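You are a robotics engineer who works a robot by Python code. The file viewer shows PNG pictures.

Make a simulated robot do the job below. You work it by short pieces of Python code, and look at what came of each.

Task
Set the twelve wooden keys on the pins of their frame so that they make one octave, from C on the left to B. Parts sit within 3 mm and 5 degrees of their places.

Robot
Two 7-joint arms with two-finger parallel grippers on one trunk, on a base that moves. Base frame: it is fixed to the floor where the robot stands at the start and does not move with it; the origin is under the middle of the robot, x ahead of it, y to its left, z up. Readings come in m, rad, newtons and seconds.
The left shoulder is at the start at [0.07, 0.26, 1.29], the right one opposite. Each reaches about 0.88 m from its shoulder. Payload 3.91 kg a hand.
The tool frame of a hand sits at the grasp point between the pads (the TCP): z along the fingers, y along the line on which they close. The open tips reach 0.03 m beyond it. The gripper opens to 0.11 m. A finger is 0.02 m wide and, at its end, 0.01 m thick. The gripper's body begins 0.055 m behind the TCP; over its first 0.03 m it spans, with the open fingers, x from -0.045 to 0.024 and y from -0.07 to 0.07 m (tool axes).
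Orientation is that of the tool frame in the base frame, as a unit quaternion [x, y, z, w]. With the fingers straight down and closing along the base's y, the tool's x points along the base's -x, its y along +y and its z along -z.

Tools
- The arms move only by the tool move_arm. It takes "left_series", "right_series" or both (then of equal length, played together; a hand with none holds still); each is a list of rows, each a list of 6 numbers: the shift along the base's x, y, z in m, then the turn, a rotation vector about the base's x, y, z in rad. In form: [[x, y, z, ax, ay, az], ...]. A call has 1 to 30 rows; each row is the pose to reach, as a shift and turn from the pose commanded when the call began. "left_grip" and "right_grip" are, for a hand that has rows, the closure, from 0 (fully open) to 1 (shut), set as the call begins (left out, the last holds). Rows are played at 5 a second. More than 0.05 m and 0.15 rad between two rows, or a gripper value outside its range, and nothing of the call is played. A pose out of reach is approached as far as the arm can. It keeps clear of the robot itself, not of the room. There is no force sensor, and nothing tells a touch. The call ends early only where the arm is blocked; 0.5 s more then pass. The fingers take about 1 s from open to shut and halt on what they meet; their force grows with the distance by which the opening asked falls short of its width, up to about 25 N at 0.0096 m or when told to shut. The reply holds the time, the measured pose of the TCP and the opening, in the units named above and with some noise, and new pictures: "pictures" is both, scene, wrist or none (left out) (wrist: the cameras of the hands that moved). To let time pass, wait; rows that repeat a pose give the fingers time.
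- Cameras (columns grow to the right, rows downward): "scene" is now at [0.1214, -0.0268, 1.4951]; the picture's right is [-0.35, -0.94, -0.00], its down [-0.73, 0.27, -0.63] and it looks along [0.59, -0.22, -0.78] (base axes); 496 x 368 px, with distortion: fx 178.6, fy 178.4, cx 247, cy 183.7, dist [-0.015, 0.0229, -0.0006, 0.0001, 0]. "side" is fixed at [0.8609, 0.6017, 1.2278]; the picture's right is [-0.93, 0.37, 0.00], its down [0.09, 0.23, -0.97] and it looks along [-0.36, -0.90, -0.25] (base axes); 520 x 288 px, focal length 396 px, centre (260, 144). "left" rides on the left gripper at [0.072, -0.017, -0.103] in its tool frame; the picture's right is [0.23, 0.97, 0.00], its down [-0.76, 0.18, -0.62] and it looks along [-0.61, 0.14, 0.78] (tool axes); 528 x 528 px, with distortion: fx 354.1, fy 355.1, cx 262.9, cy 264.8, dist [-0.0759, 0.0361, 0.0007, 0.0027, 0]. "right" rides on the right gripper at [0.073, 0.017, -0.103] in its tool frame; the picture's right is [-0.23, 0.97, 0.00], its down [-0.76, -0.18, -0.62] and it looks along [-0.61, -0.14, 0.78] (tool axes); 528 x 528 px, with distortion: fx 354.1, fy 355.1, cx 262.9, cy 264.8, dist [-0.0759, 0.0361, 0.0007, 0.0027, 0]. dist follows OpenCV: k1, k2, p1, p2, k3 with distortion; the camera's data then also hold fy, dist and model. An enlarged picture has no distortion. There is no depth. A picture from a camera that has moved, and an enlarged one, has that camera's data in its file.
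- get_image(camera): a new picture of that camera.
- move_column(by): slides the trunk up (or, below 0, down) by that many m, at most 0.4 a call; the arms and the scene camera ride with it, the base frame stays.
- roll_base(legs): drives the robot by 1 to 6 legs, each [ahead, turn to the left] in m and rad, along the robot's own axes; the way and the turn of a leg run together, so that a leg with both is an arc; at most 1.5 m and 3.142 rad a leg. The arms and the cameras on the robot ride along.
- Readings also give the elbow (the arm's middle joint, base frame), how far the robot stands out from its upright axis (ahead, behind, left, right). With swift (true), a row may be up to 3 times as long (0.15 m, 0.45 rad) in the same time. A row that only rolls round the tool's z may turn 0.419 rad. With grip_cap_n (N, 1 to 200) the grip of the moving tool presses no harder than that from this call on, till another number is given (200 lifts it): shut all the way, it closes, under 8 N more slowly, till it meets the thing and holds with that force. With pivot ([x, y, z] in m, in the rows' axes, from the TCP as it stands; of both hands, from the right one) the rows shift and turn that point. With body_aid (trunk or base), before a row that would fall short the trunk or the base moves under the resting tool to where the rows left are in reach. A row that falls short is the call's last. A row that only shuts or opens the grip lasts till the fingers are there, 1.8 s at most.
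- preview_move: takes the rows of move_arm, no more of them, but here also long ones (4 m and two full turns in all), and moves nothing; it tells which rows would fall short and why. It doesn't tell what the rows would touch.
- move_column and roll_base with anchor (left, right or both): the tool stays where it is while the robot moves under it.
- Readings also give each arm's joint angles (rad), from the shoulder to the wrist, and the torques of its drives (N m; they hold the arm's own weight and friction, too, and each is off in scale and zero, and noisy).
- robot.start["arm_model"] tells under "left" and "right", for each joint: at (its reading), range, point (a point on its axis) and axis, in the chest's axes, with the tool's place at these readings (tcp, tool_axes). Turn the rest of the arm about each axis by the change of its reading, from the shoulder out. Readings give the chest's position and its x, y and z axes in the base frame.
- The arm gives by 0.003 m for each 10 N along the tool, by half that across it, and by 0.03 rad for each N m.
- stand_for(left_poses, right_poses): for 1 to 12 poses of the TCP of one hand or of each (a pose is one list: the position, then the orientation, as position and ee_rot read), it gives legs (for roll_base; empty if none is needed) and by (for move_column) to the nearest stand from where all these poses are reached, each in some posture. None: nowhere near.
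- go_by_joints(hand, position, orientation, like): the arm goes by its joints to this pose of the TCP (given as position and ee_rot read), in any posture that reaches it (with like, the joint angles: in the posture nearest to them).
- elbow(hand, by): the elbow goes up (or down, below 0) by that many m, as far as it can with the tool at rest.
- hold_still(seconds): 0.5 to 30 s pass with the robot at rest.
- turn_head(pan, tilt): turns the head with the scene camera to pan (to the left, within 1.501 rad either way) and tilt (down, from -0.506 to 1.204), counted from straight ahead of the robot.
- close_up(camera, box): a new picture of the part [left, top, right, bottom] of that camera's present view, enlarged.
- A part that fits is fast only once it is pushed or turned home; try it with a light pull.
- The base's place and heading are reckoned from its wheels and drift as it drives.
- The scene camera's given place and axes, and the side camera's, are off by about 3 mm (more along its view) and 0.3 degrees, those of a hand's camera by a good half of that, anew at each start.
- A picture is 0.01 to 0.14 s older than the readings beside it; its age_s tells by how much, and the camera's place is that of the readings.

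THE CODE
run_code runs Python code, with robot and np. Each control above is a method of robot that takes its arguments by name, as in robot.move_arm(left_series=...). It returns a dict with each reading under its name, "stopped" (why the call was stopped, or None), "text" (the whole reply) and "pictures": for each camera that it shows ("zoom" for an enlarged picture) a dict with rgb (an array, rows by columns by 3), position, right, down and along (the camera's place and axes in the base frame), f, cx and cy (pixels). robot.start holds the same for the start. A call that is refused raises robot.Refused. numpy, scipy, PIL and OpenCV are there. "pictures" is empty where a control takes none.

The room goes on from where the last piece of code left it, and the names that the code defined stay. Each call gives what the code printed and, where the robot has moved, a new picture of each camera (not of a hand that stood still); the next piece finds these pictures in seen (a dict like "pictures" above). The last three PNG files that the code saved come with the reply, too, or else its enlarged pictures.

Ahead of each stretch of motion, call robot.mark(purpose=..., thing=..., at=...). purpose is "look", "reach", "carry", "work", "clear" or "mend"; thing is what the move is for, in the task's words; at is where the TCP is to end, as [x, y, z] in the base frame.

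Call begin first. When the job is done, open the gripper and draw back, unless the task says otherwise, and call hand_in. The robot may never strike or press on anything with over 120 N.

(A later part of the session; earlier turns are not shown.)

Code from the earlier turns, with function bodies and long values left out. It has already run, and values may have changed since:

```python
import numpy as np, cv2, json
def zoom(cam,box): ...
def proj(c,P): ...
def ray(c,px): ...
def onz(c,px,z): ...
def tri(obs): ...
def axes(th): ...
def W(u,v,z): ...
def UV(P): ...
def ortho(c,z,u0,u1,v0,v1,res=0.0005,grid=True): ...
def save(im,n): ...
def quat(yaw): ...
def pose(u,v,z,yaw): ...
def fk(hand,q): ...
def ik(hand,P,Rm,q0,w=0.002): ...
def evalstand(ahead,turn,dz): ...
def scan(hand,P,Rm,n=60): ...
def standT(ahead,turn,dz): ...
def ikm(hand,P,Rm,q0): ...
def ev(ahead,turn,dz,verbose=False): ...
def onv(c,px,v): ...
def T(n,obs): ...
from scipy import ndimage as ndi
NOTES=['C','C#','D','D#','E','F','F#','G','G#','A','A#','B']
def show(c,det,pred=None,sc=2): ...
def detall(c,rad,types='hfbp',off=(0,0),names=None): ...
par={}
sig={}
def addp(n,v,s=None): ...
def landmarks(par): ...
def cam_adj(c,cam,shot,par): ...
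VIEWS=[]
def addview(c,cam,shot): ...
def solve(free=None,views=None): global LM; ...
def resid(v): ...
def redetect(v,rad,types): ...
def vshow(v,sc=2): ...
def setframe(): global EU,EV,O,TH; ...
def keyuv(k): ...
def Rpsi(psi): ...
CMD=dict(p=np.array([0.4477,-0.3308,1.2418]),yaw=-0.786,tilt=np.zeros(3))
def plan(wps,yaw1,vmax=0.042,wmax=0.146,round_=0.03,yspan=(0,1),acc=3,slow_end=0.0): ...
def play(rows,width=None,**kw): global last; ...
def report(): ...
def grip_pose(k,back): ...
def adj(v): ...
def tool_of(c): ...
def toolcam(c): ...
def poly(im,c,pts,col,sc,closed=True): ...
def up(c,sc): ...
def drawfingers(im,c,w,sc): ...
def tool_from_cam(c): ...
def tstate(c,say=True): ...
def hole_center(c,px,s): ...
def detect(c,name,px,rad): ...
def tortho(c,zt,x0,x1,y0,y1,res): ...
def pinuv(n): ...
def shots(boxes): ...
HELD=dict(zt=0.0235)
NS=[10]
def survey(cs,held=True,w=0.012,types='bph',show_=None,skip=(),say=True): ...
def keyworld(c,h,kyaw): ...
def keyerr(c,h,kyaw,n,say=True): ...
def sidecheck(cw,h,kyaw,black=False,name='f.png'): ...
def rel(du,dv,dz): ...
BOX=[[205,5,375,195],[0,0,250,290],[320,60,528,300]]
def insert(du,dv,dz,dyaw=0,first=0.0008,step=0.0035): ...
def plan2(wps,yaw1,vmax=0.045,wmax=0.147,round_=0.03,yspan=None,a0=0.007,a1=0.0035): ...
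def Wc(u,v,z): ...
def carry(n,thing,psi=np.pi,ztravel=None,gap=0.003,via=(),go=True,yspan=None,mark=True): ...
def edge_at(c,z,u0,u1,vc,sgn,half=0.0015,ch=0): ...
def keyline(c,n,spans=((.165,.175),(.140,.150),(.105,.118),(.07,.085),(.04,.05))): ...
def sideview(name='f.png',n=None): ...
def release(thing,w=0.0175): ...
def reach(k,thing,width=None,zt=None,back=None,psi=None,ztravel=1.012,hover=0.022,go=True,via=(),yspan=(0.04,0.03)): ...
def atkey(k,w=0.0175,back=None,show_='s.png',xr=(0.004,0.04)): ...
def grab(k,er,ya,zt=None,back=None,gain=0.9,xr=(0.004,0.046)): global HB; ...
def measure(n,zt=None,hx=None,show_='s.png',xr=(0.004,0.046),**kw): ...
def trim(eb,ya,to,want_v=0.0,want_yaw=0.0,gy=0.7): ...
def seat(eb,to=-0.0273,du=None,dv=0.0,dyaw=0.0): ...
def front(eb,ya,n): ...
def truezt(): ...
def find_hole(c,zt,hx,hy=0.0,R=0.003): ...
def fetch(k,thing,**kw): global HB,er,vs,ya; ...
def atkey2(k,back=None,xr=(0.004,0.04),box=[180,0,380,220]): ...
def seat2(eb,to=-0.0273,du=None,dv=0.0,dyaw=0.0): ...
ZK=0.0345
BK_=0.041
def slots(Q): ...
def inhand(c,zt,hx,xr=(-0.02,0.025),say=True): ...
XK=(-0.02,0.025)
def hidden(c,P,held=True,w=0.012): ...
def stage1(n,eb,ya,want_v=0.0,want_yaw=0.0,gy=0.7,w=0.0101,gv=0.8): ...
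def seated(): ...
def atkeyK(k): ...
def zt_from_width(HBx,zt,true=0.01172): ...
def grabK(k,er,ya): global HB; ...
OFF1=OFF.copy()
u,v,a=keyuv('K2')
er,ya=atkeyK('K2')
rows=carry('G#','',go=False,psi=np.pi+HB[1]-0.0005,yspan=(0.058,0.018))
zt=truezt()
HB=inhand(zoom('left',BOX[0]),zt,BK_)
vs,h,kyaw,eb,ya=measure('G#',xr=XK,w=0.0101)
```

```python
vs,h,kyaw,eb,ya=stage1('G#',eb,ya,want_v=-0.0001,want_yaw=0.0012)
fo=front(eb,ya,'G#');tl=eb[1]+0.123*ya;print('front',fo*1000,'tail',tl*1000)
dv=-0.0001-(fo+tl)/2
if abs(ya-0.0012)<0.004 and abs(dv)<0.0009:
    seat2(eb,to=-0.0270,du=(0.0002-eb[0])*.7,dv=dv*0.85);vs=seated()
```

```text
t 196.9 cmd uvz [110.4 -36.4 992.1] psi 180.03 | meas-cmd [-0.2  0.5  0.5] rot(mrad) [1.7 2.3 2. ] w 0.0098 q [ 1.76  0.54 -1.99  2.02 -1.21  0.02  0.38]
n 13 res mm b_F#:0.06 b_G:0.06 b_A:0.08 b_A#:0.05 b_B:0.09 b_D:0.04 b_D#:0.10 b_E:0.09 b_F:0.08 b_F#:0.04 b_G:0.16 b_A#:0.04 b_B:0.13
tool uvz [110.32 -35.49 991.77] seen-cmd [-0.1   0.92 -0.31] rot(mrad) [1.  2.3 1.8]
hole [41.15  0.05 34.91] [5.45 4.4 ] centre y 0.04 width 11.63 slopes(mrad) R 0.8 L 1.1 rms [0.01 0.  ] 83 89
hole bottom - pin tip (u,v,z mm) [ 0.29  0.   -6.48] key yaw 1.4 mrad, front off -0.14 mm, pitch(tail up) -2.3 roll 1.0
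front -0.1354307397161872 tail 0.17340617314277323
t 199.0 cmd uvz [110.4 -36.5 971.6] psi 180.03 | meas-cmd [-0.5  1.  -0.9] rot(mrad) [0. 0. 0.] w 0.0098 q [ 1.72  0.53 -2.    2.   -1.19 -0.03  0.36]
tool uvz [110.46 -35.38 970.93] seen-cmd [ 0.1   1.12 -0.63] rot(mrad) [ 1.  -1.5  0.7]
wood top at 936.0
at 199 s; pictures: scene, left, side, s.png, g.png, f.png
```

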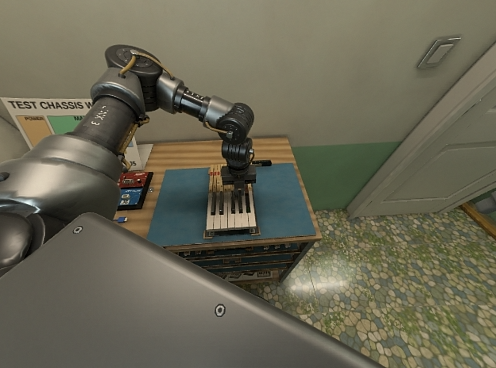

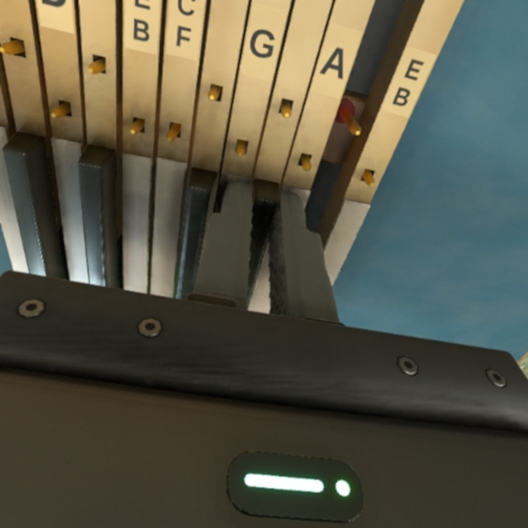

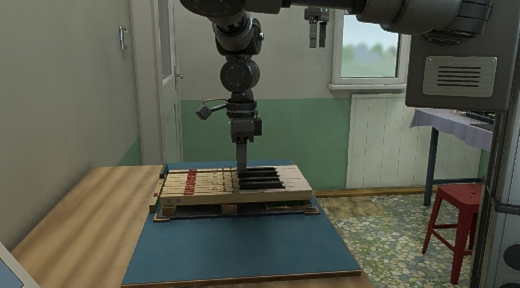

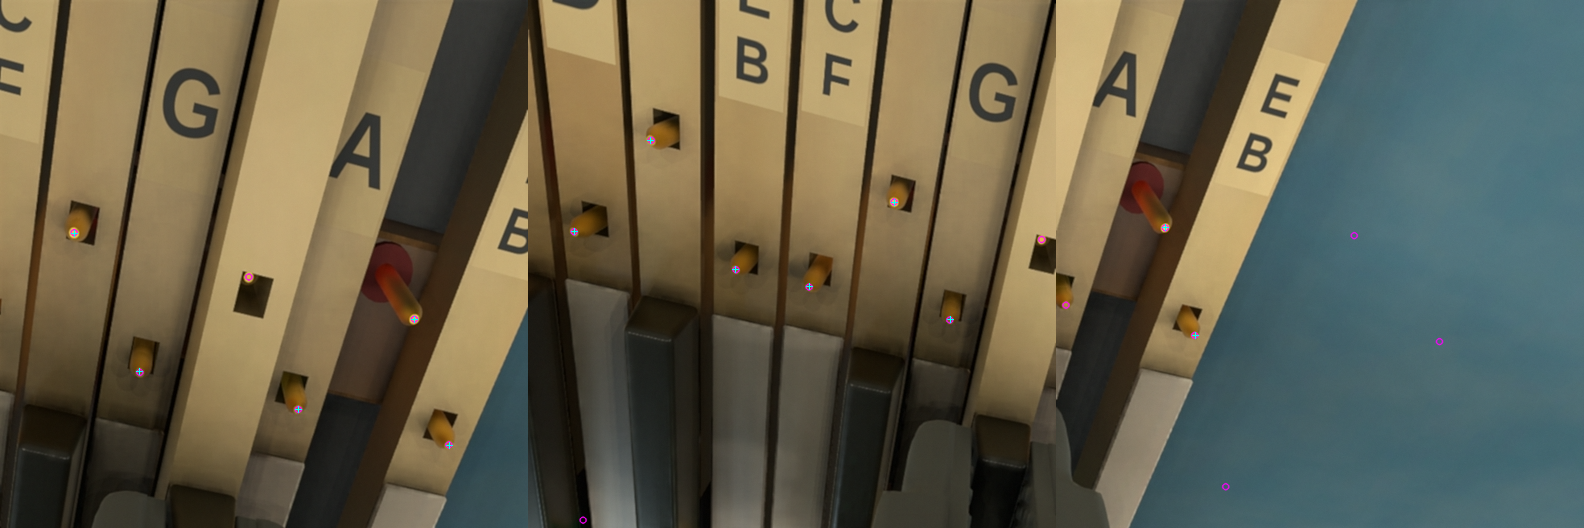

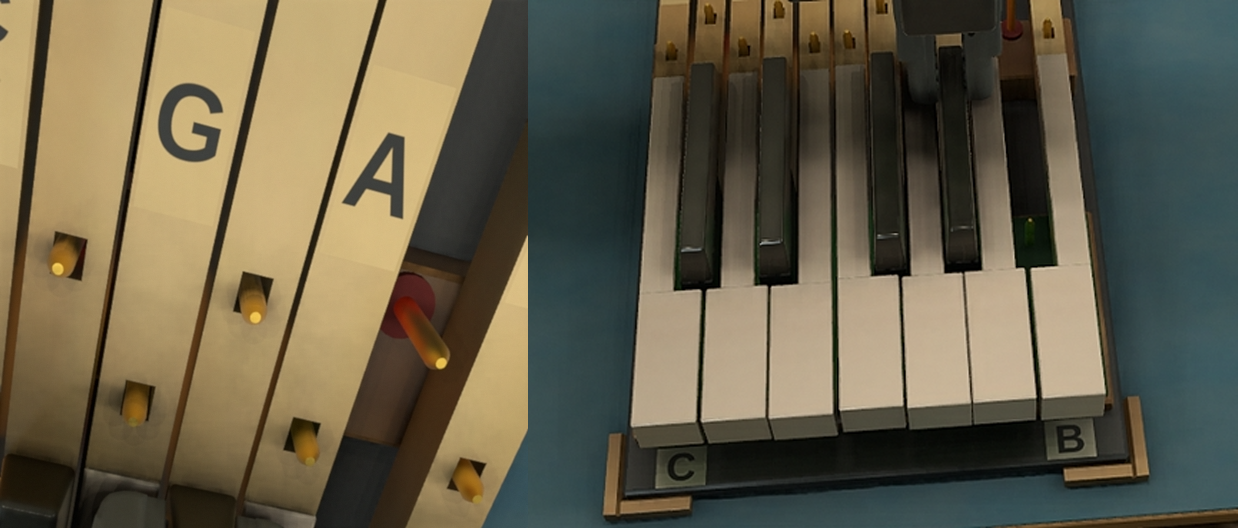

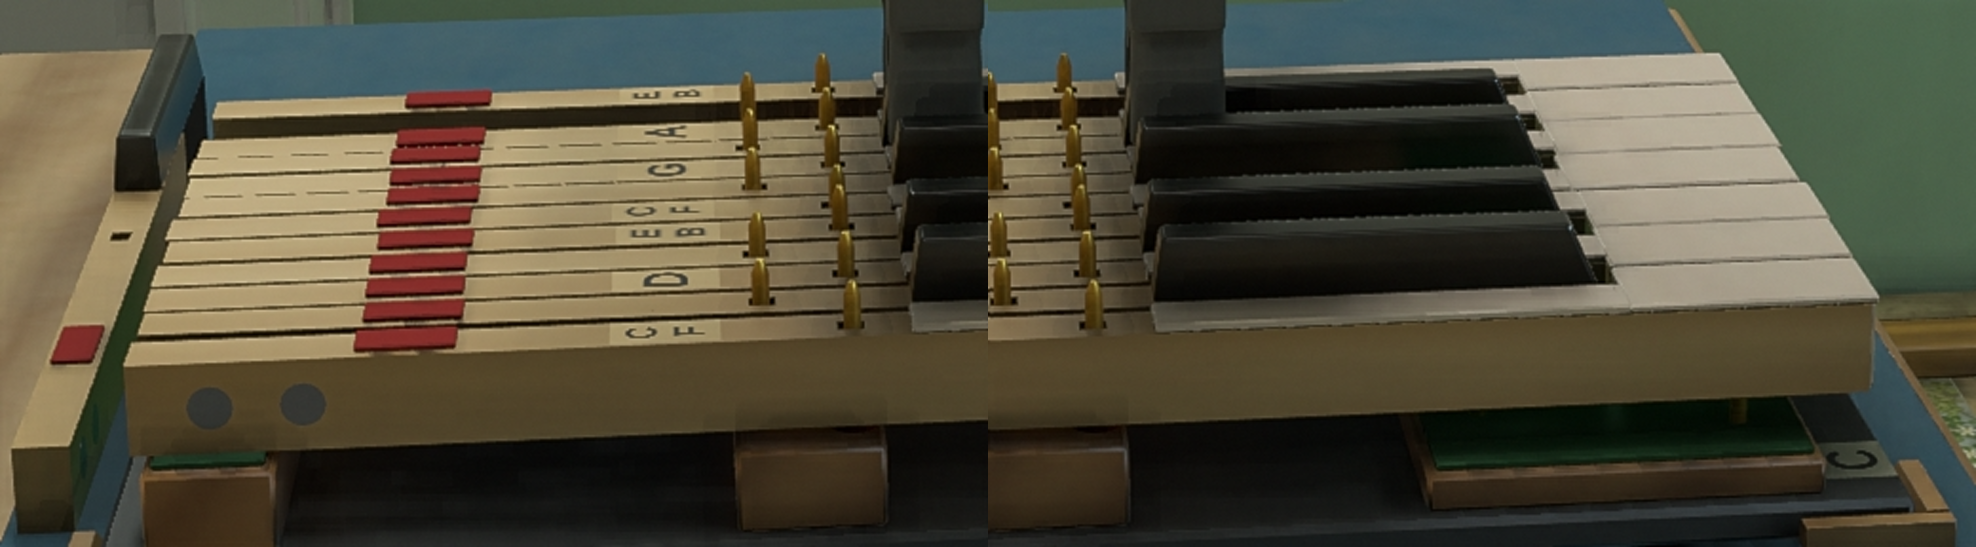

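```python
sc=seen['scene']
print('bench back edge',UV(onz(sc,(280,137),0.88)))
release('black key G#',0.017)
kw5=dict(zt=ZK,back=BK_,ztravel=1.01,hover=0.02,yspan=(0.03,0.03))
rows=reach('K5','',go=False,**{**kw5,'hover':0.0});print(len(rows))
print(robot.preview_move(left_series=rows[-30:].tolist())['text'])
rows=reach('K5','',go=False,**kw5)
print(np.round(np.c_[UV(CMD['p']+rows[:,:3])*1000,np.rad2deg(rows[:,5])],0).tolist())
```

```text
bench back edge [ 0.5137 -0.2811  0.88  ]
t 199.8 cmd uvz [110.4 -36.5 971.6] psi 180.03 | meas-cmd [-0.4  1.  -1.1] rot(mrad) [0. 0. 0.] w 0.0169 q [ 1.72  0.53 -2.    1.99 -1.19 -0.03  0.36]
19
every row is in reach
[[110.0, -37.0, 975.0, 0.0], [110.0, -37.0, 986.0, 0.0], [115.0, -38.0, 1002.0, 2.0], [131.0, -45.0, 1010.0, 10.0], [149.0, -52.0, 1010.0, 18.0], [166.0, -59.0, 1010.0, 26.0], [184.0, -66.0, 1010.0, 34.0], [201.0, -73.0, 1010.0, 43.0], [218.0, -80.0, 1010.0, 51.0], [236.0, -87.0, 1010.0, 59.0], [253.0, -94.0, 1010.0, 68.0], [270.0, -101.0, 1009.0, 76.0], [286.0, -107.0, 1003.0, 84.0], [295.0, -110.0, 991.0, 89.0], [297.0, -112.0, 979.0, 90.0], [298.0, -112.0, 971.0, 90.0], [298.0, -112.0, 967.0, 90.0], [298.0, -112.0, 964.0, 90.0], [298.0, -112.0, 963.0, 90.0]]
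at 200 s; pictures: scene, left, side
```

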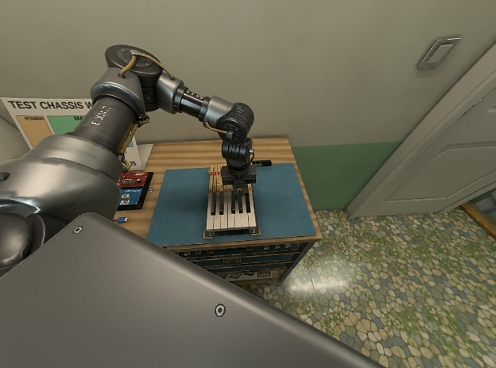

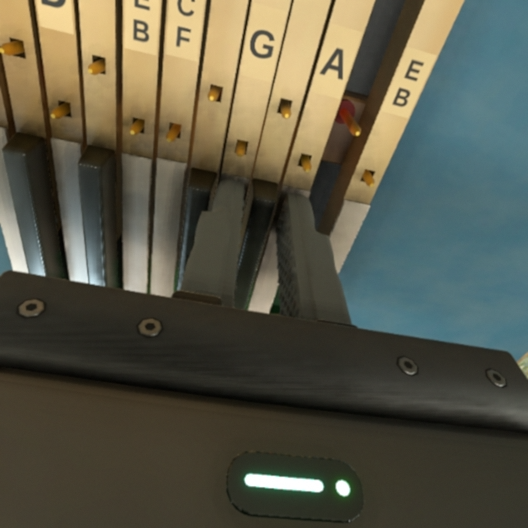

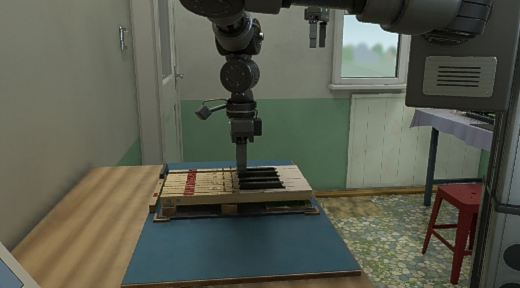

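```python
reach('K5','black key for A#',**kw5)
er,ya=atkey2('K5',back=BK_,xr=XK,box=[200,0,370,170])
Qs=zoom('side',[140,135,195,215]);save(up(Qs,2),'f.png')
```

```text
t 203.9 cmd uvz [ 298.  -111.8  963. ] psi 269.99 | meas-cmd [-0.1  0.1 -0.9] rot(mrad) [ 4.   2.  -3.7] w 0.0169 q [ 1.59  0.22 -2.02  0.83 -1.25  0.31  1.15]
tool [ 297.8584 -110.5648  962.438 ]
hole [39.57  0.67 54.21] [5.45 4.45] centre y 0.63 width 11.65 slopes(mrad) R -3.6 L -3.6 rms [0. 0.] 89 89
expected [40.84 -0.39 54.21] to go (u,v) mm 0.52 -1.42 tool above key top 54.20 yaw to go 4.1
at 204 s; pictures: scene, left, side, f.png
```

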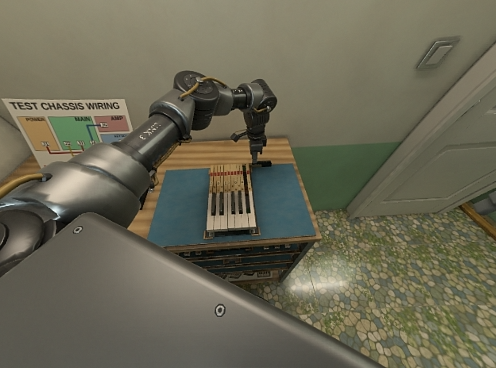

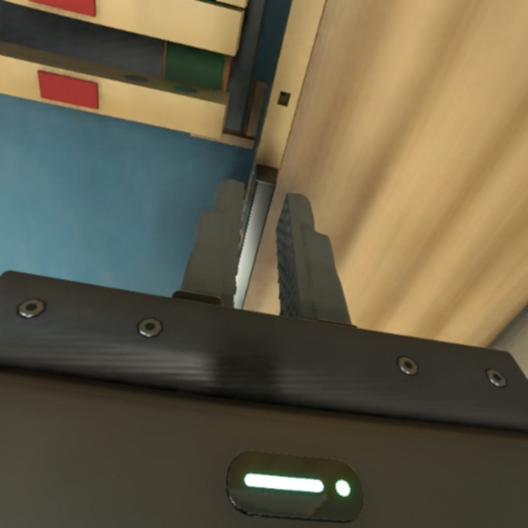

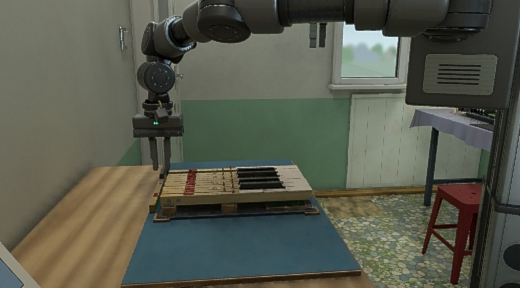

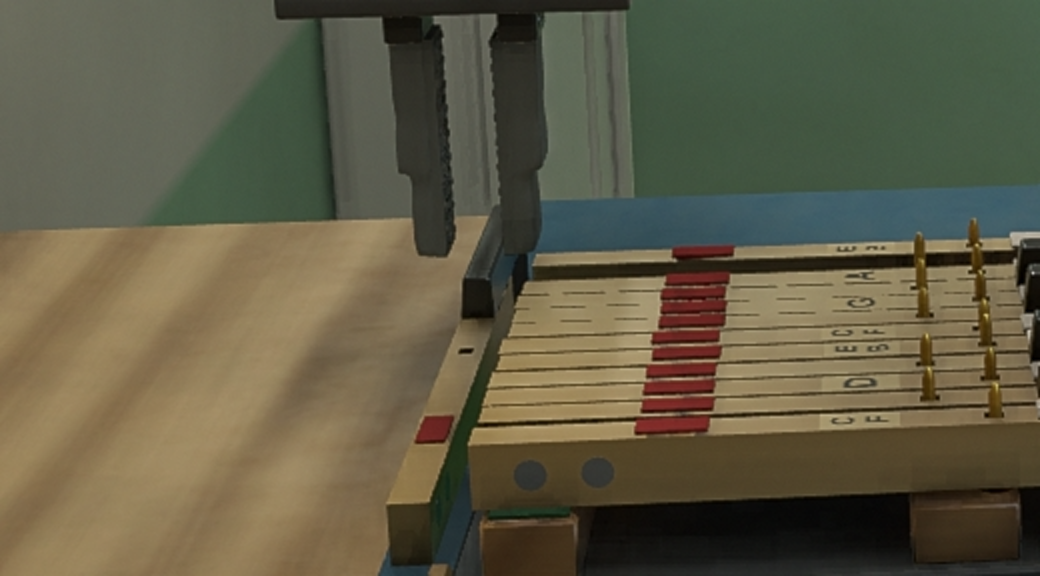

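```python
er[2]-=0.0006
grabK('K5',er,0.0)
rows=carry('A#','',go=False,psi=np.pi+HB[1]*0.5-0.003,yspan=(0.066,0.025));print(len(rows))
print(np.round(np.c_[UV(CMD['p']+rows[:,:3])*1000,np.rad2deg(rows[:,5])],0).tolist()[:9])
carry('A#','black key A#',psi=np.pi+HB[1]*0.5-0.003,yspan=(0.066,0.025))
vs,h,kyaw,eb,ya=measure('A#',xr=XK,w=0.0101)
sidecheck(adj(vs[0]),h,kyaw,black=True)
```

```text
t 205.5 cmd uvz [ 298.5 -113.1  942.7] psi 269.99 | meas-cmd [-0.  -0.2  1.4] rot(mrad) [ 4.   2.  -3.7] w 0.0169 q [ 1.56  0.2  -2.03  0.79 -1.22  0.31  1.14]
t 206.1 cmd uvz [ 298.5 -113.1  942.7] psi 269.99 | meas-cmd [ 0.2 -0.3  1.1] rot(mrad) [1.2 1.6 1.9] w 0.0101 q [ 1.56  0.2  -2.03  0.78 -1.22  0.31  1.14]
hole [41.52  0.12 34.5 ] [5.45 4.45] centre y 0.12 width 11.64 slopes(mrad) R 1.6 L 1.0 rms [0.   0.01] 88 85
grip height by width 35.48
hole [41.35  0.2  35.15] [5.5 4.5] centre y 0.20 width 11.69 slopes(mrad) R 1.6 L 1.1 rms [0.   0.01] 88 85
21
[[298.0, -113.0, 946.0, 0.0], [298.0, -113.0, 955.0, 0.0], [298.0, -113.0, 969.0, 0.0], [298.0, -113.0, 989.0, 0.0], [295.0, -112.0, 1014.0, -3.0], [282.0, -109.0, 1026.0, -11.0], [266.0, -104.0, 1028.0, -19.0], [248.0, -100.0, 1028.0, -27.0], [231.0, -95.0, 1028.0, -36.0]]
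t 210.5 cmd uvz [ 110.1  -63.3 1002.3] psi 179.87 | meas-cmd [ 0.4  0.3 -0. ] rot(mrad) [3.7 2.5 2.9] w 0.0101 q [ 1.84  0.44 -2.08  1.96 -1.12  0.09  0.41]
n 9 res mm b_G#:0.02 b_A:0.06 b_B:0.07 b_E:0.04 b_F:0.03 b_F#:0.03 b_G:0.12 b_G#:0.03 b_A:0.03
tool uvz [ 110.31  -62.85 1002.38] seen-cmd [0.2  0.44 0.08] rot(mrad) [1.8 2.6 2.9]
hole [41.4   0.17 35.15] [5.5  4.45] centre y 0.16 width 11.70 slopes(mrad) R 0.5 L 0.5 rms [0.01 0.  ] 68 88
hole bottom - pin tip (u,v,z mm) [ 0.52 -0.49  3.87] key yaw 0.0 mrad, front off -0.50 mm, pitch(tail up) -2.6 roll 1.8
at 211 s; pictures: scene, left, side, s.png, f.png
```

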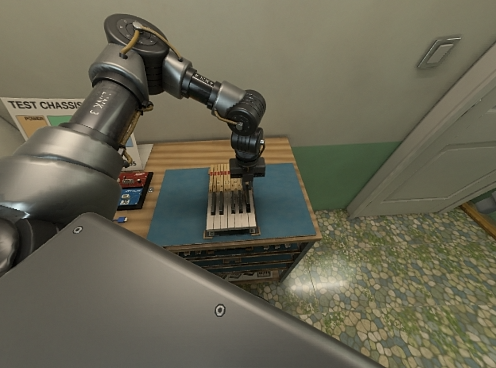

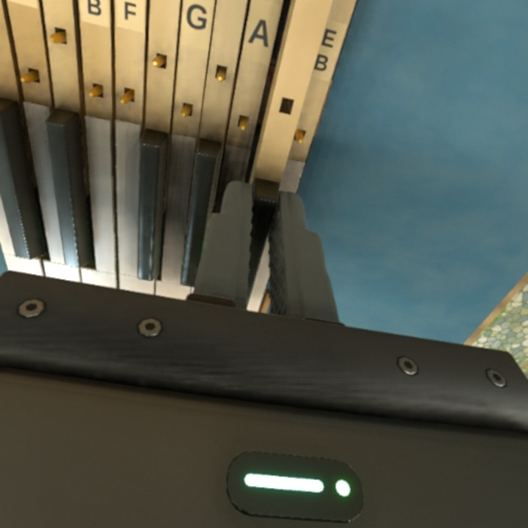

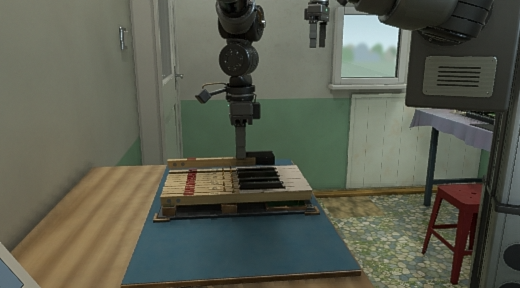

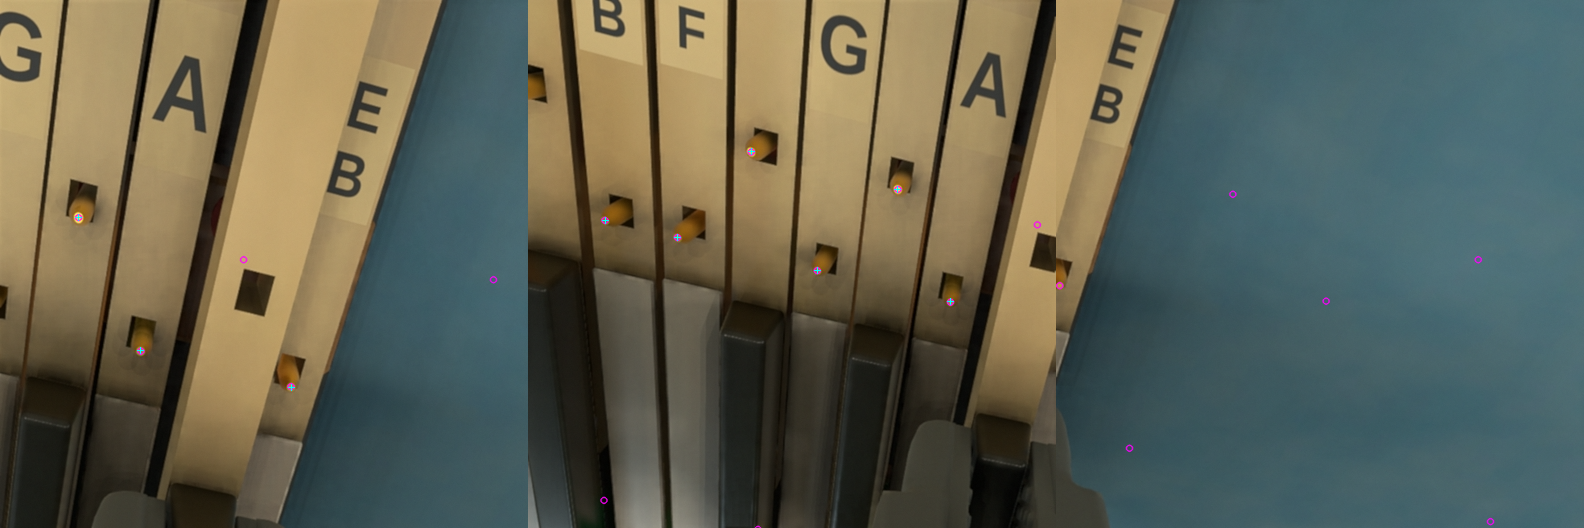

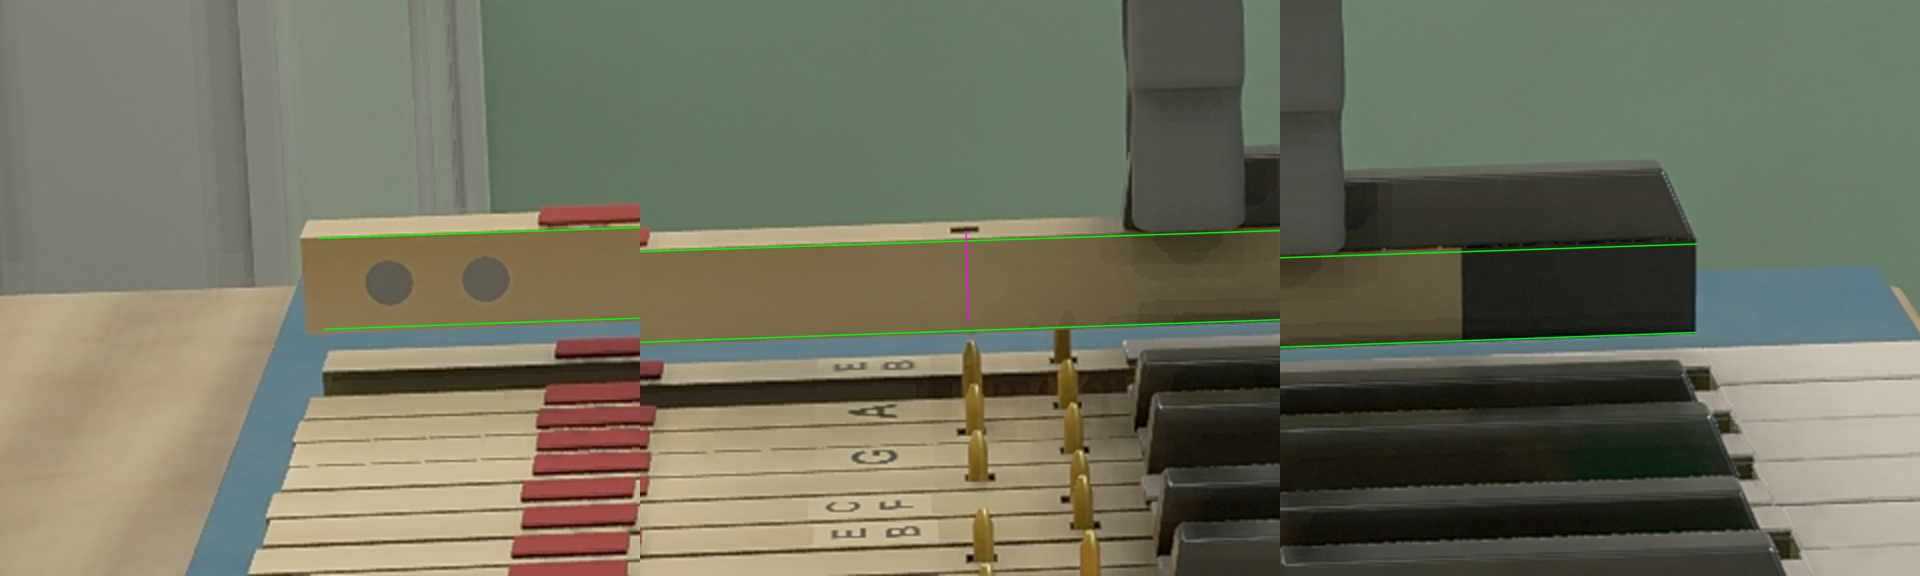

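```python
vs,h,kyaw,eb,ya=stage1('A#',eb,ya,gv=0.6)
fo=front(eb,ya,'A#');tl=eb[1]+0.123*ya;print('front',fo*1000,'tail',tl*1000)
dv=-(fo+eb[1])/2
if abs(ya)<0.005 and abs(dv)<0.0009:
    seat2(eb,to=-0.0270,du=(0.0002-eb[0])*.7,dv=dv*0.85);vs=seated()
```

```text
t 212.3 cmd uvz [109.9 -63.  993.2] psi 179.87 | meas-cmd [-0.7 -0.1  1.6] rot(mrad) [3.7 2.5 2.9] w 0.0101 q [ 1.82  0.44 -2.08  1.96 -1.12  0.07  0.4 ]
n 9 res mm b_G#:0.10 b_A:0.06 b_B:0.02 b_E:0.06 b_F:0.02 b_F#:0.05 b_G:0.08 b_G#:0.05 b_A:0.09
tool uvz [109.92 -62.48 993.86] seen-cmd [0.07 0.51 0.62] rot(mrad) [3.3 2.7 2.1]
hole [41.4   0.15 35.15] [5.5 4.4] centre y 0.15 width 11.70 slopes(mrad) R -0.1 L 0.5 rms [0. 0.] 88 88
hole bottom - pin tip (u,v,z mm) [ 0.12 -0.07 -4.66] key yaw -0.4 mrad, front off -0.03 mm, pitch(tail up) -2.7 roll 3.3
front -0.03382550999727141 tail -0.1177552637587325
t 214.7 cmd uvz [109.9 -63.  970.9] psi 179.87 | meas-cmd [-0.8  0.6  1.1] rot(mrad) [2.  0.3 0.9] w 0.0101 q [ 1.77  0.43 -2.1   1.94 -1.1   0.02  0.39]
tool uvz [109.93 -62.12 971.04] seen-cmd [0.02 0.83 0.14] rot(mrad) [ 4.7 -0.6  1.5]
wood top at 935.9
at 215 s; pictures: scene, left, side, s.png, g.png, f.png
```

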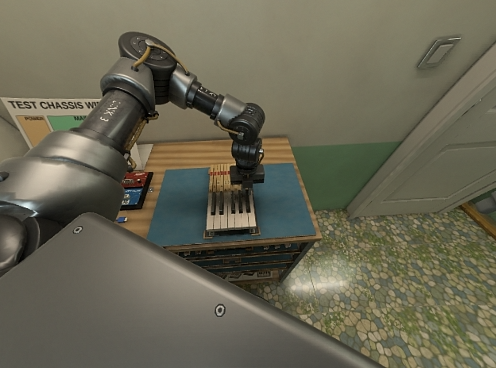

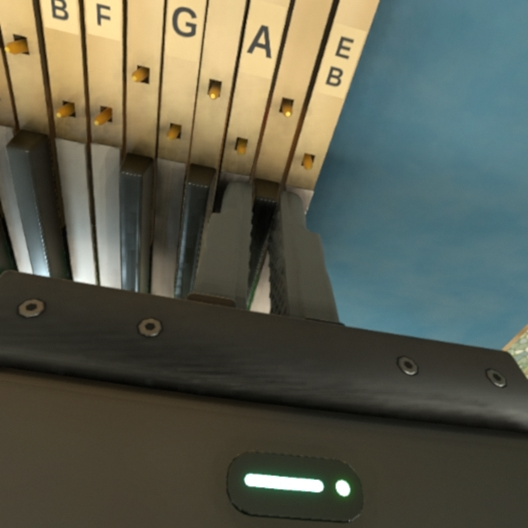

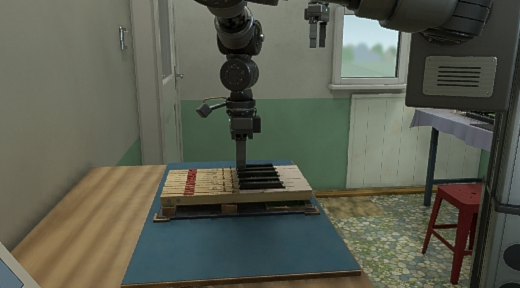

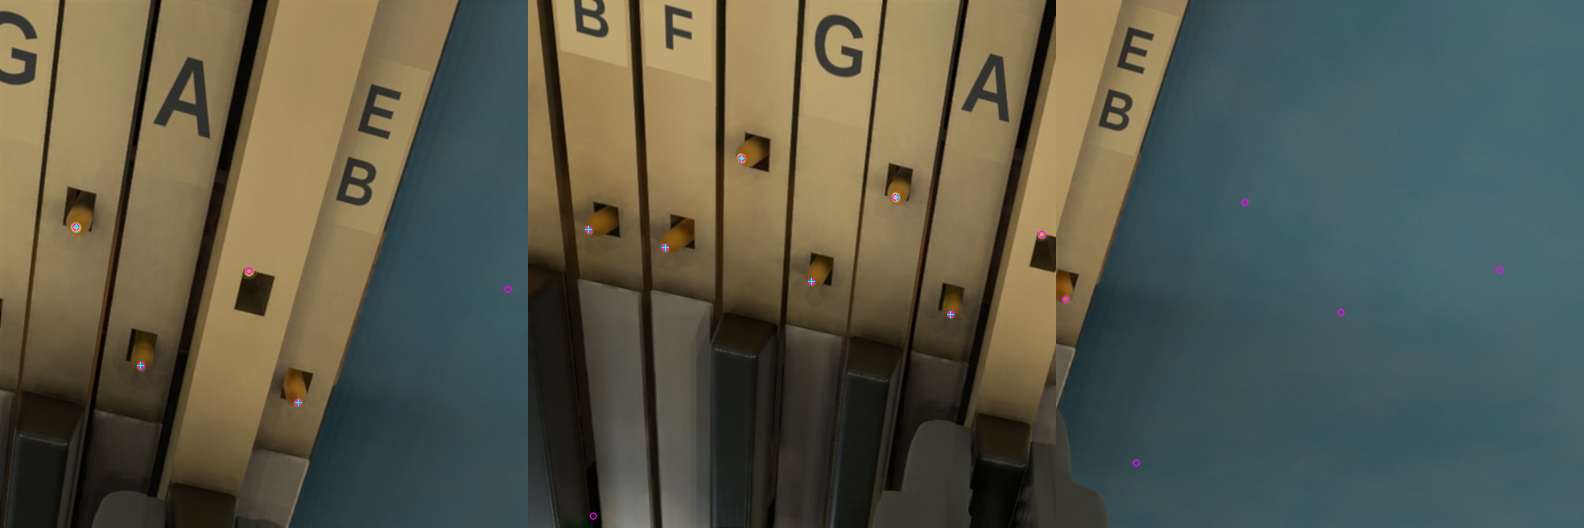

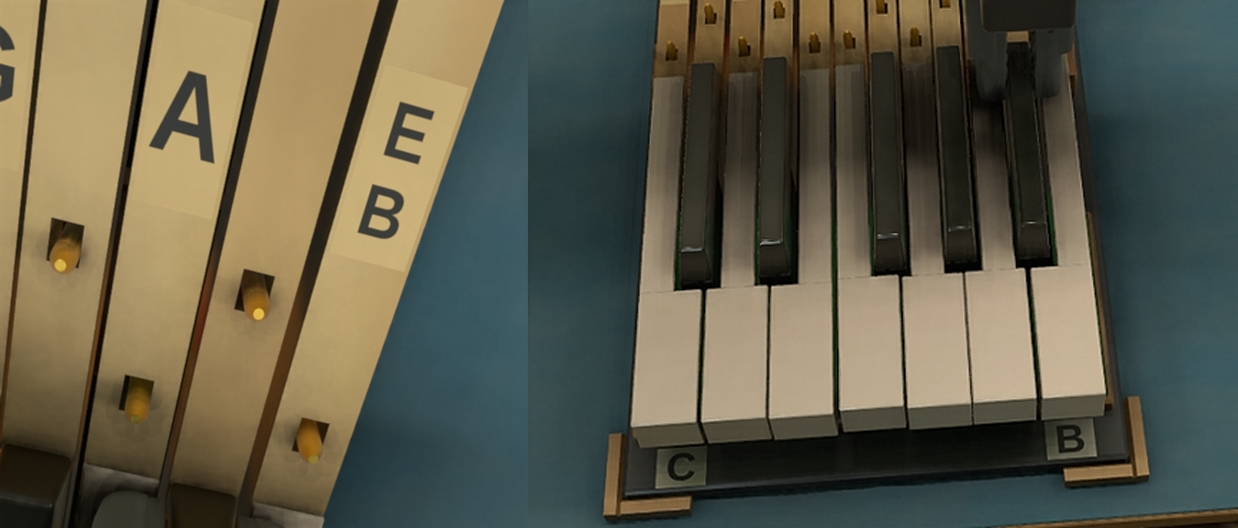

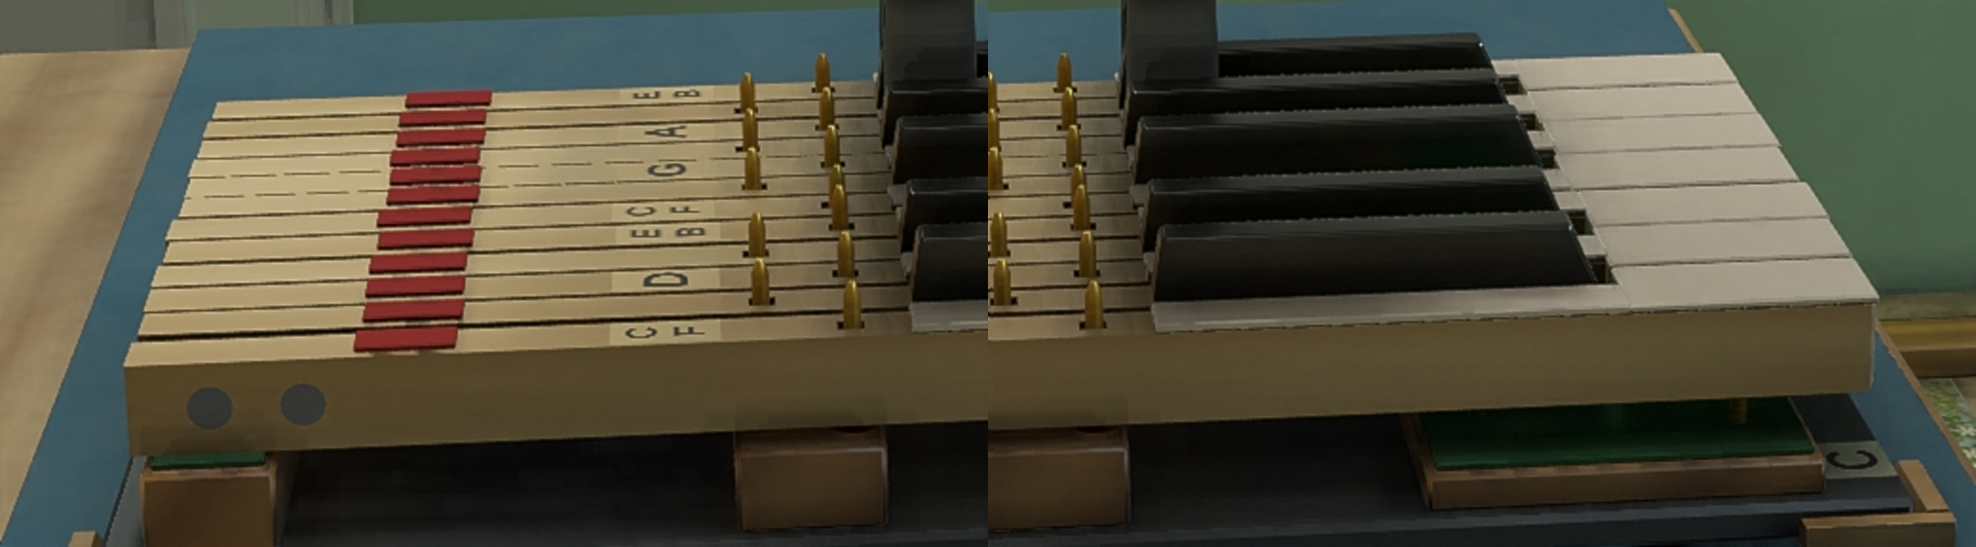

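```python
end=W(0.12,-0.15,1.15)
robot.mark(purpose='clear',thing='black key A#',at=end.round(4).tolist())
play(np.zeros((1,6)),width=0.017)
play([[0,0,z,0,0,0] for z in (0.004,0.014,0.026,0.034)])
play(plan2([rel(0,-0.01,0.05),end],CMD['yaw'],a0=0.008,a1=0.007,round_=0.04),width=0.11)
F1=zoom('scene',[195,155,275,240]);F2=zoom('side',[150,155,325,230]);F3=zoom('scene',[20,90,340,260])
save(np.hstack([up(F1,2),up(F3,2)]),'g.png');save(up(F2,3.6),'f.png')
```

```text
t 215.5 cmd uvz [109.9 -63.  970.9] psi 179.87 | meas-cmd [-0.9  0.7  0.8] rot(mrad) [-2.  -0.3  0.9] w 0.0169 q [ 1.77  0.44 -2.1   1.94 -1.1   0.02  0.39]
t 216.7 cmd uvz [ 109.9  -63.  1004.9] psi 179.87 | meas-cmd [-1.   0.5  1.5] rot(mrad) [-2.  -0.3  0.9] w 0.0169 q [ 1.85  0.44 -2.08  1.98 -1.12  0.08  0.42]
t 219.4 cmd uvz [ 120. -150. 1150.] psi 179.87 | meas-cmd [-1.  -0.1 -0.4] rot(mrad) [-2.  -0.3  0.9] w 0.11 q [ 2.08  0.26 -1.96  1.7  -1.25  0.45  0.35]
at 219 s; pictures: scene, left, side, g.png, f.png
```

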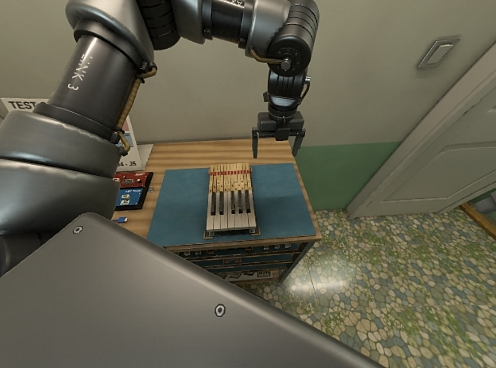

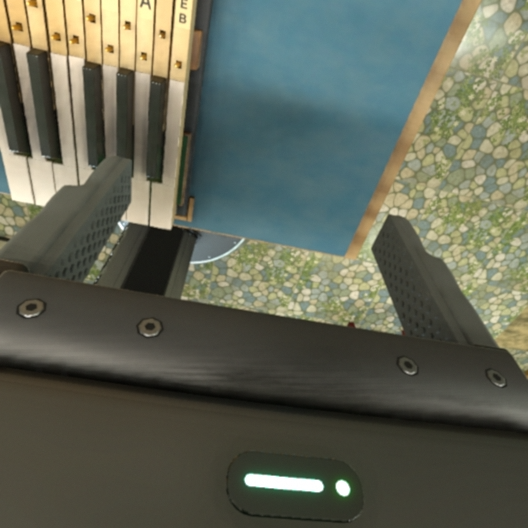

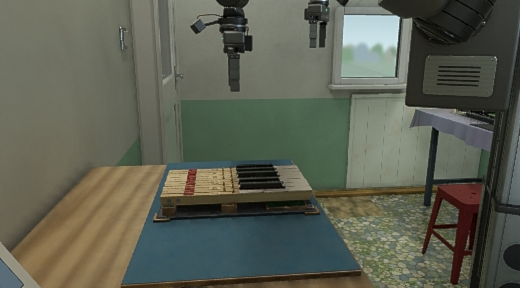

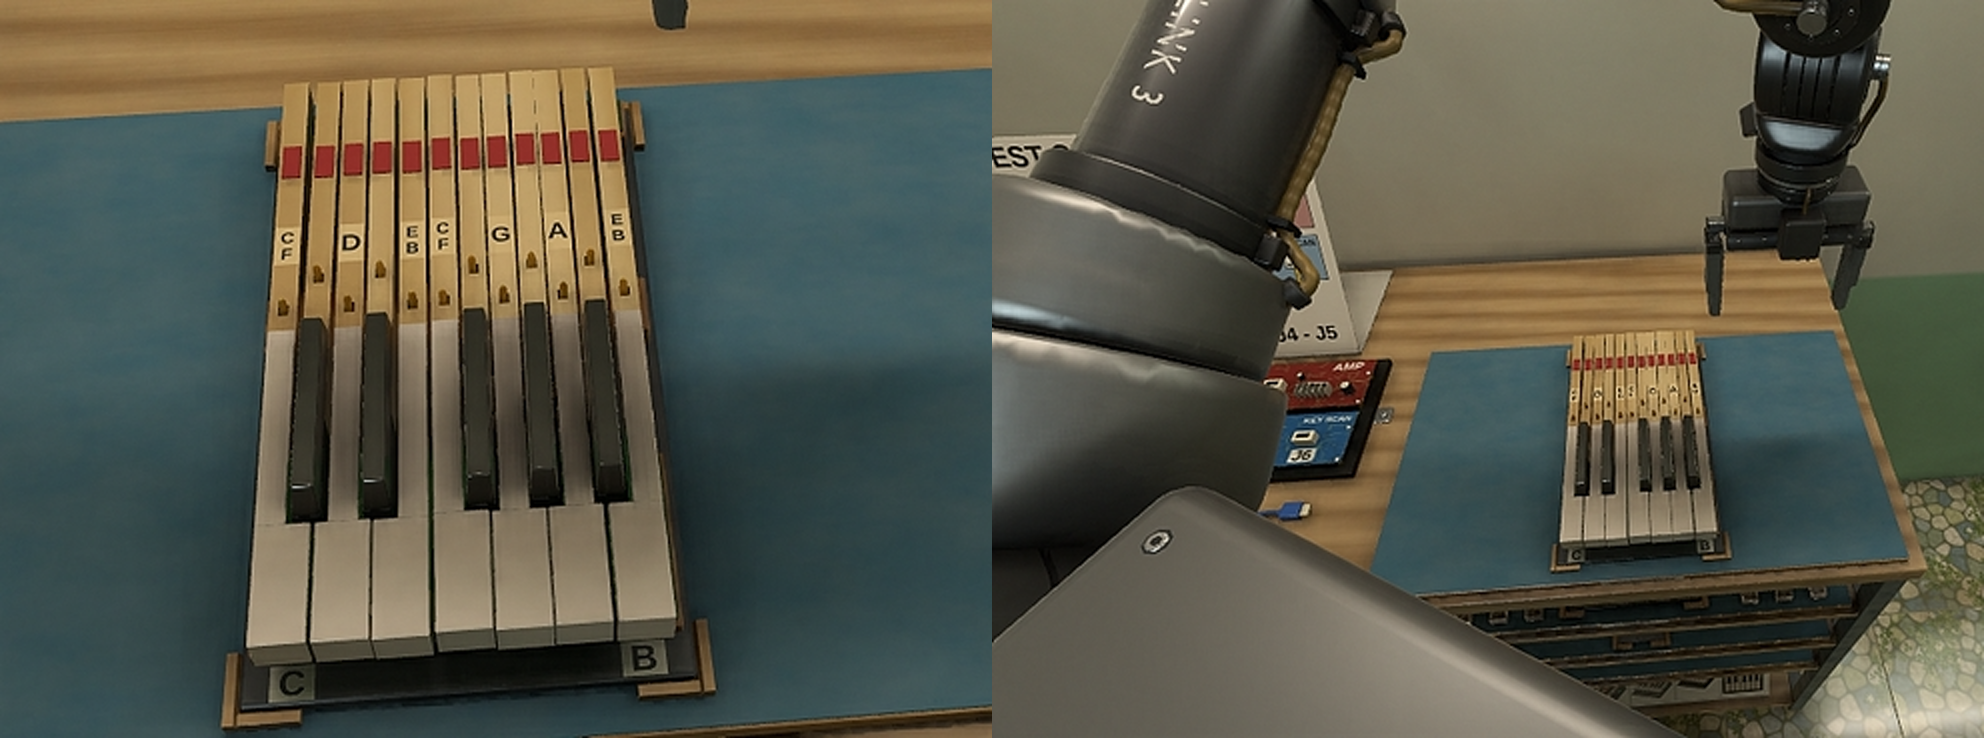

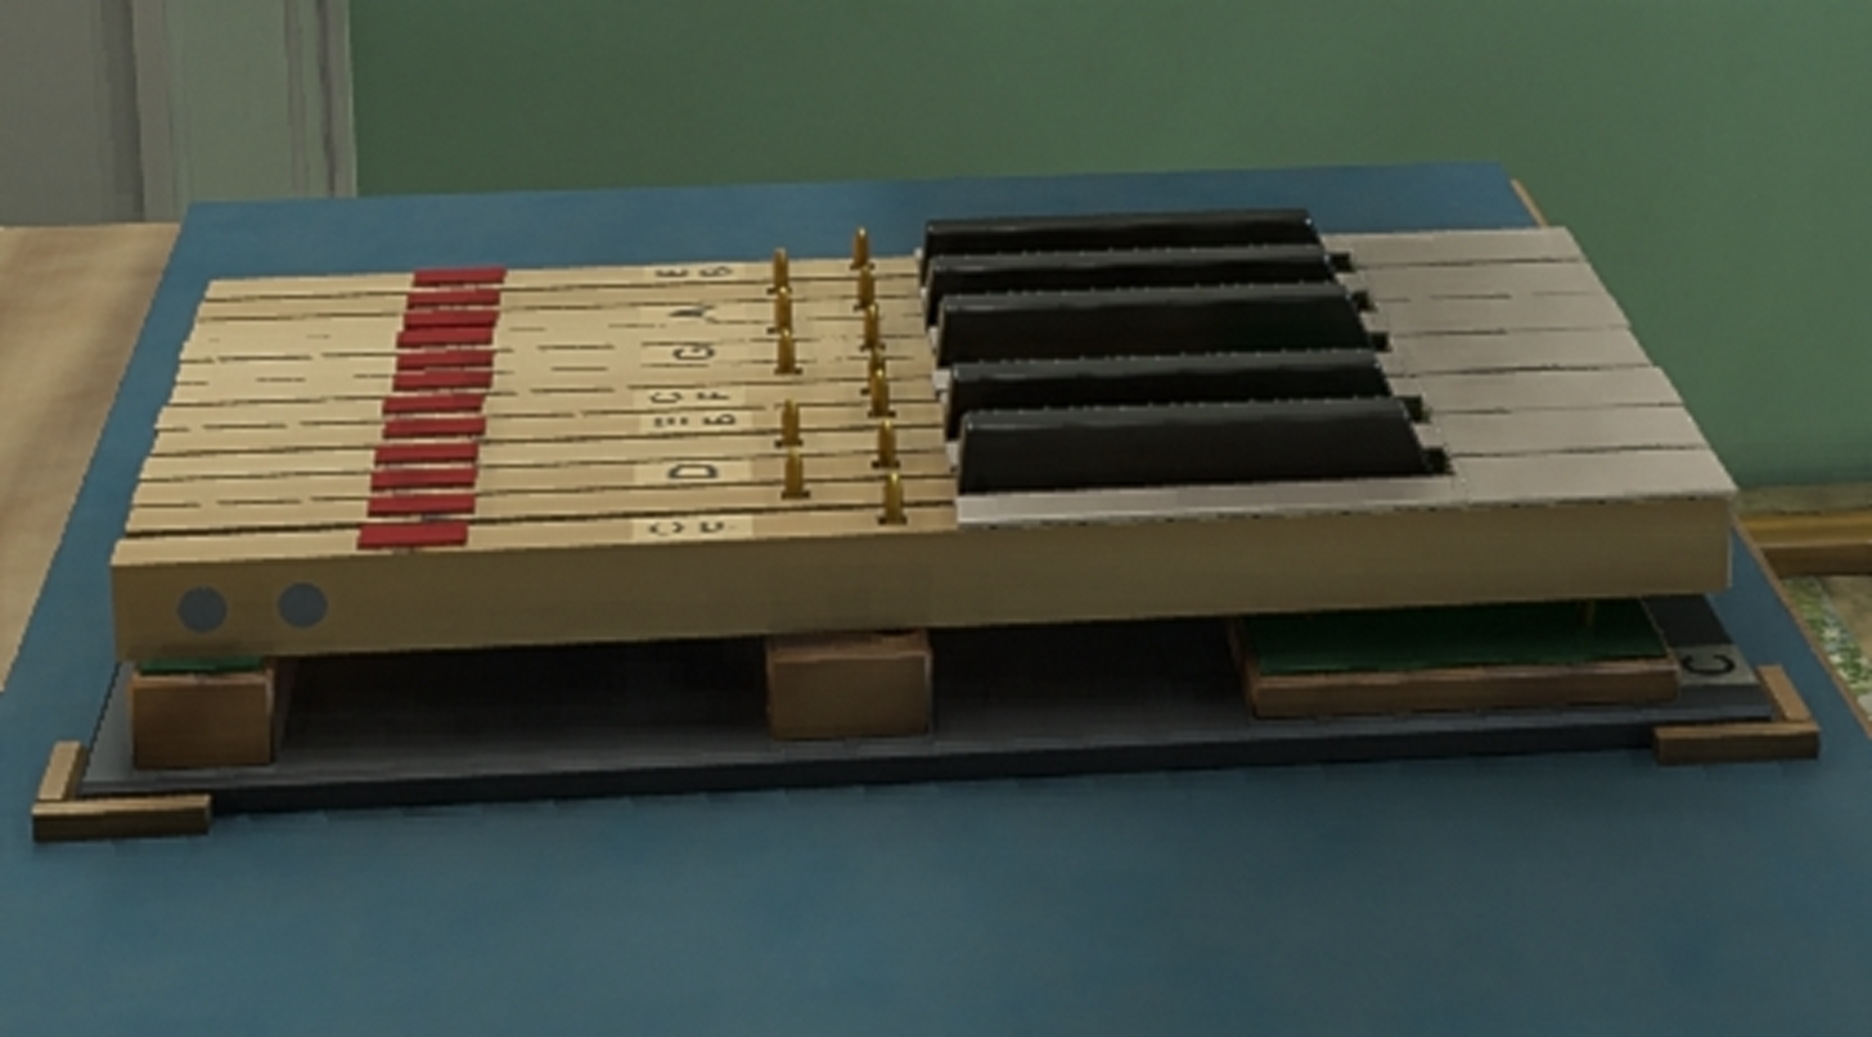

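```python
Fa=zoom('scene',[200,158,262,205]);Fb=zoom('side',[160,160,240,205])
NS[0]+=1;shot='q%d'%NS[0];vq=addview(F1,'scene',shot);sig['shot_'+shot][:]=[.002]*3+[.004]*3
ca=cam_adj(Fa,'scene','q%d'%max(int(v['shot'][1:]) for v in VIEWS if v['shot'][0]=='q' and v['det']),par);cb=cam_adj(Fb,'side','s',par)
def blobs(c):
    im=c['rgb'].astype(float);m=(im[...,0]>1.75*im[...,1])&(im[...,0]>70);m=ndi.binary_opening(m,iterations=1)
    lab,n=ndi.label(m);return [np.array(ndi.center_of_mass(lab==i))[::-1] for i in range(1,n+1) if (lab==i).sum()>60]
A_=sorted(blobs(ca),key=lambda p:p[0]);B_=sorted(blobs(cb),key=lambda p:-p[1]);print(len(A_),len(B_))
if len(A_)==12:
    E_=[]
    for i,n in enumerate(NOTES):
        P=UV(tri([(ca,A_[i]),(cb,B_[i])])[0]) if len(B_)==12 else UV(onz(ca,A_[i],0.937))
        E_.append([P[0]-.2213,P[1]-pinuv(n)[1],P[2]-.937])
    for n,e in zip(NOTES,np.array(E_)*1000): print(n,np.round(e,1))
save(up(Fb,3),'f.png')
```

```text
12 12
C [0.3 0.5 0.2]
C# [-0.3 -0.7  0.1]
D [ 0.1 -0.2  0.2]
D# [0.3 0.2 0.1]
E [-0.4  0.4  0.1]
F [ 0.6 -0.4 -0. ]
F# [-0.5 -0.7  0. ]
G [-0.1 -0.3  0.1]
G# [ 0.5 -0.5  0.2]
A [ 0.1  0.5 -0. ]
A# [ 0.2  0.2 -0. ]
B [-0.3 -0.7 -0. ]
at 219 s; pictures: f.png
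```

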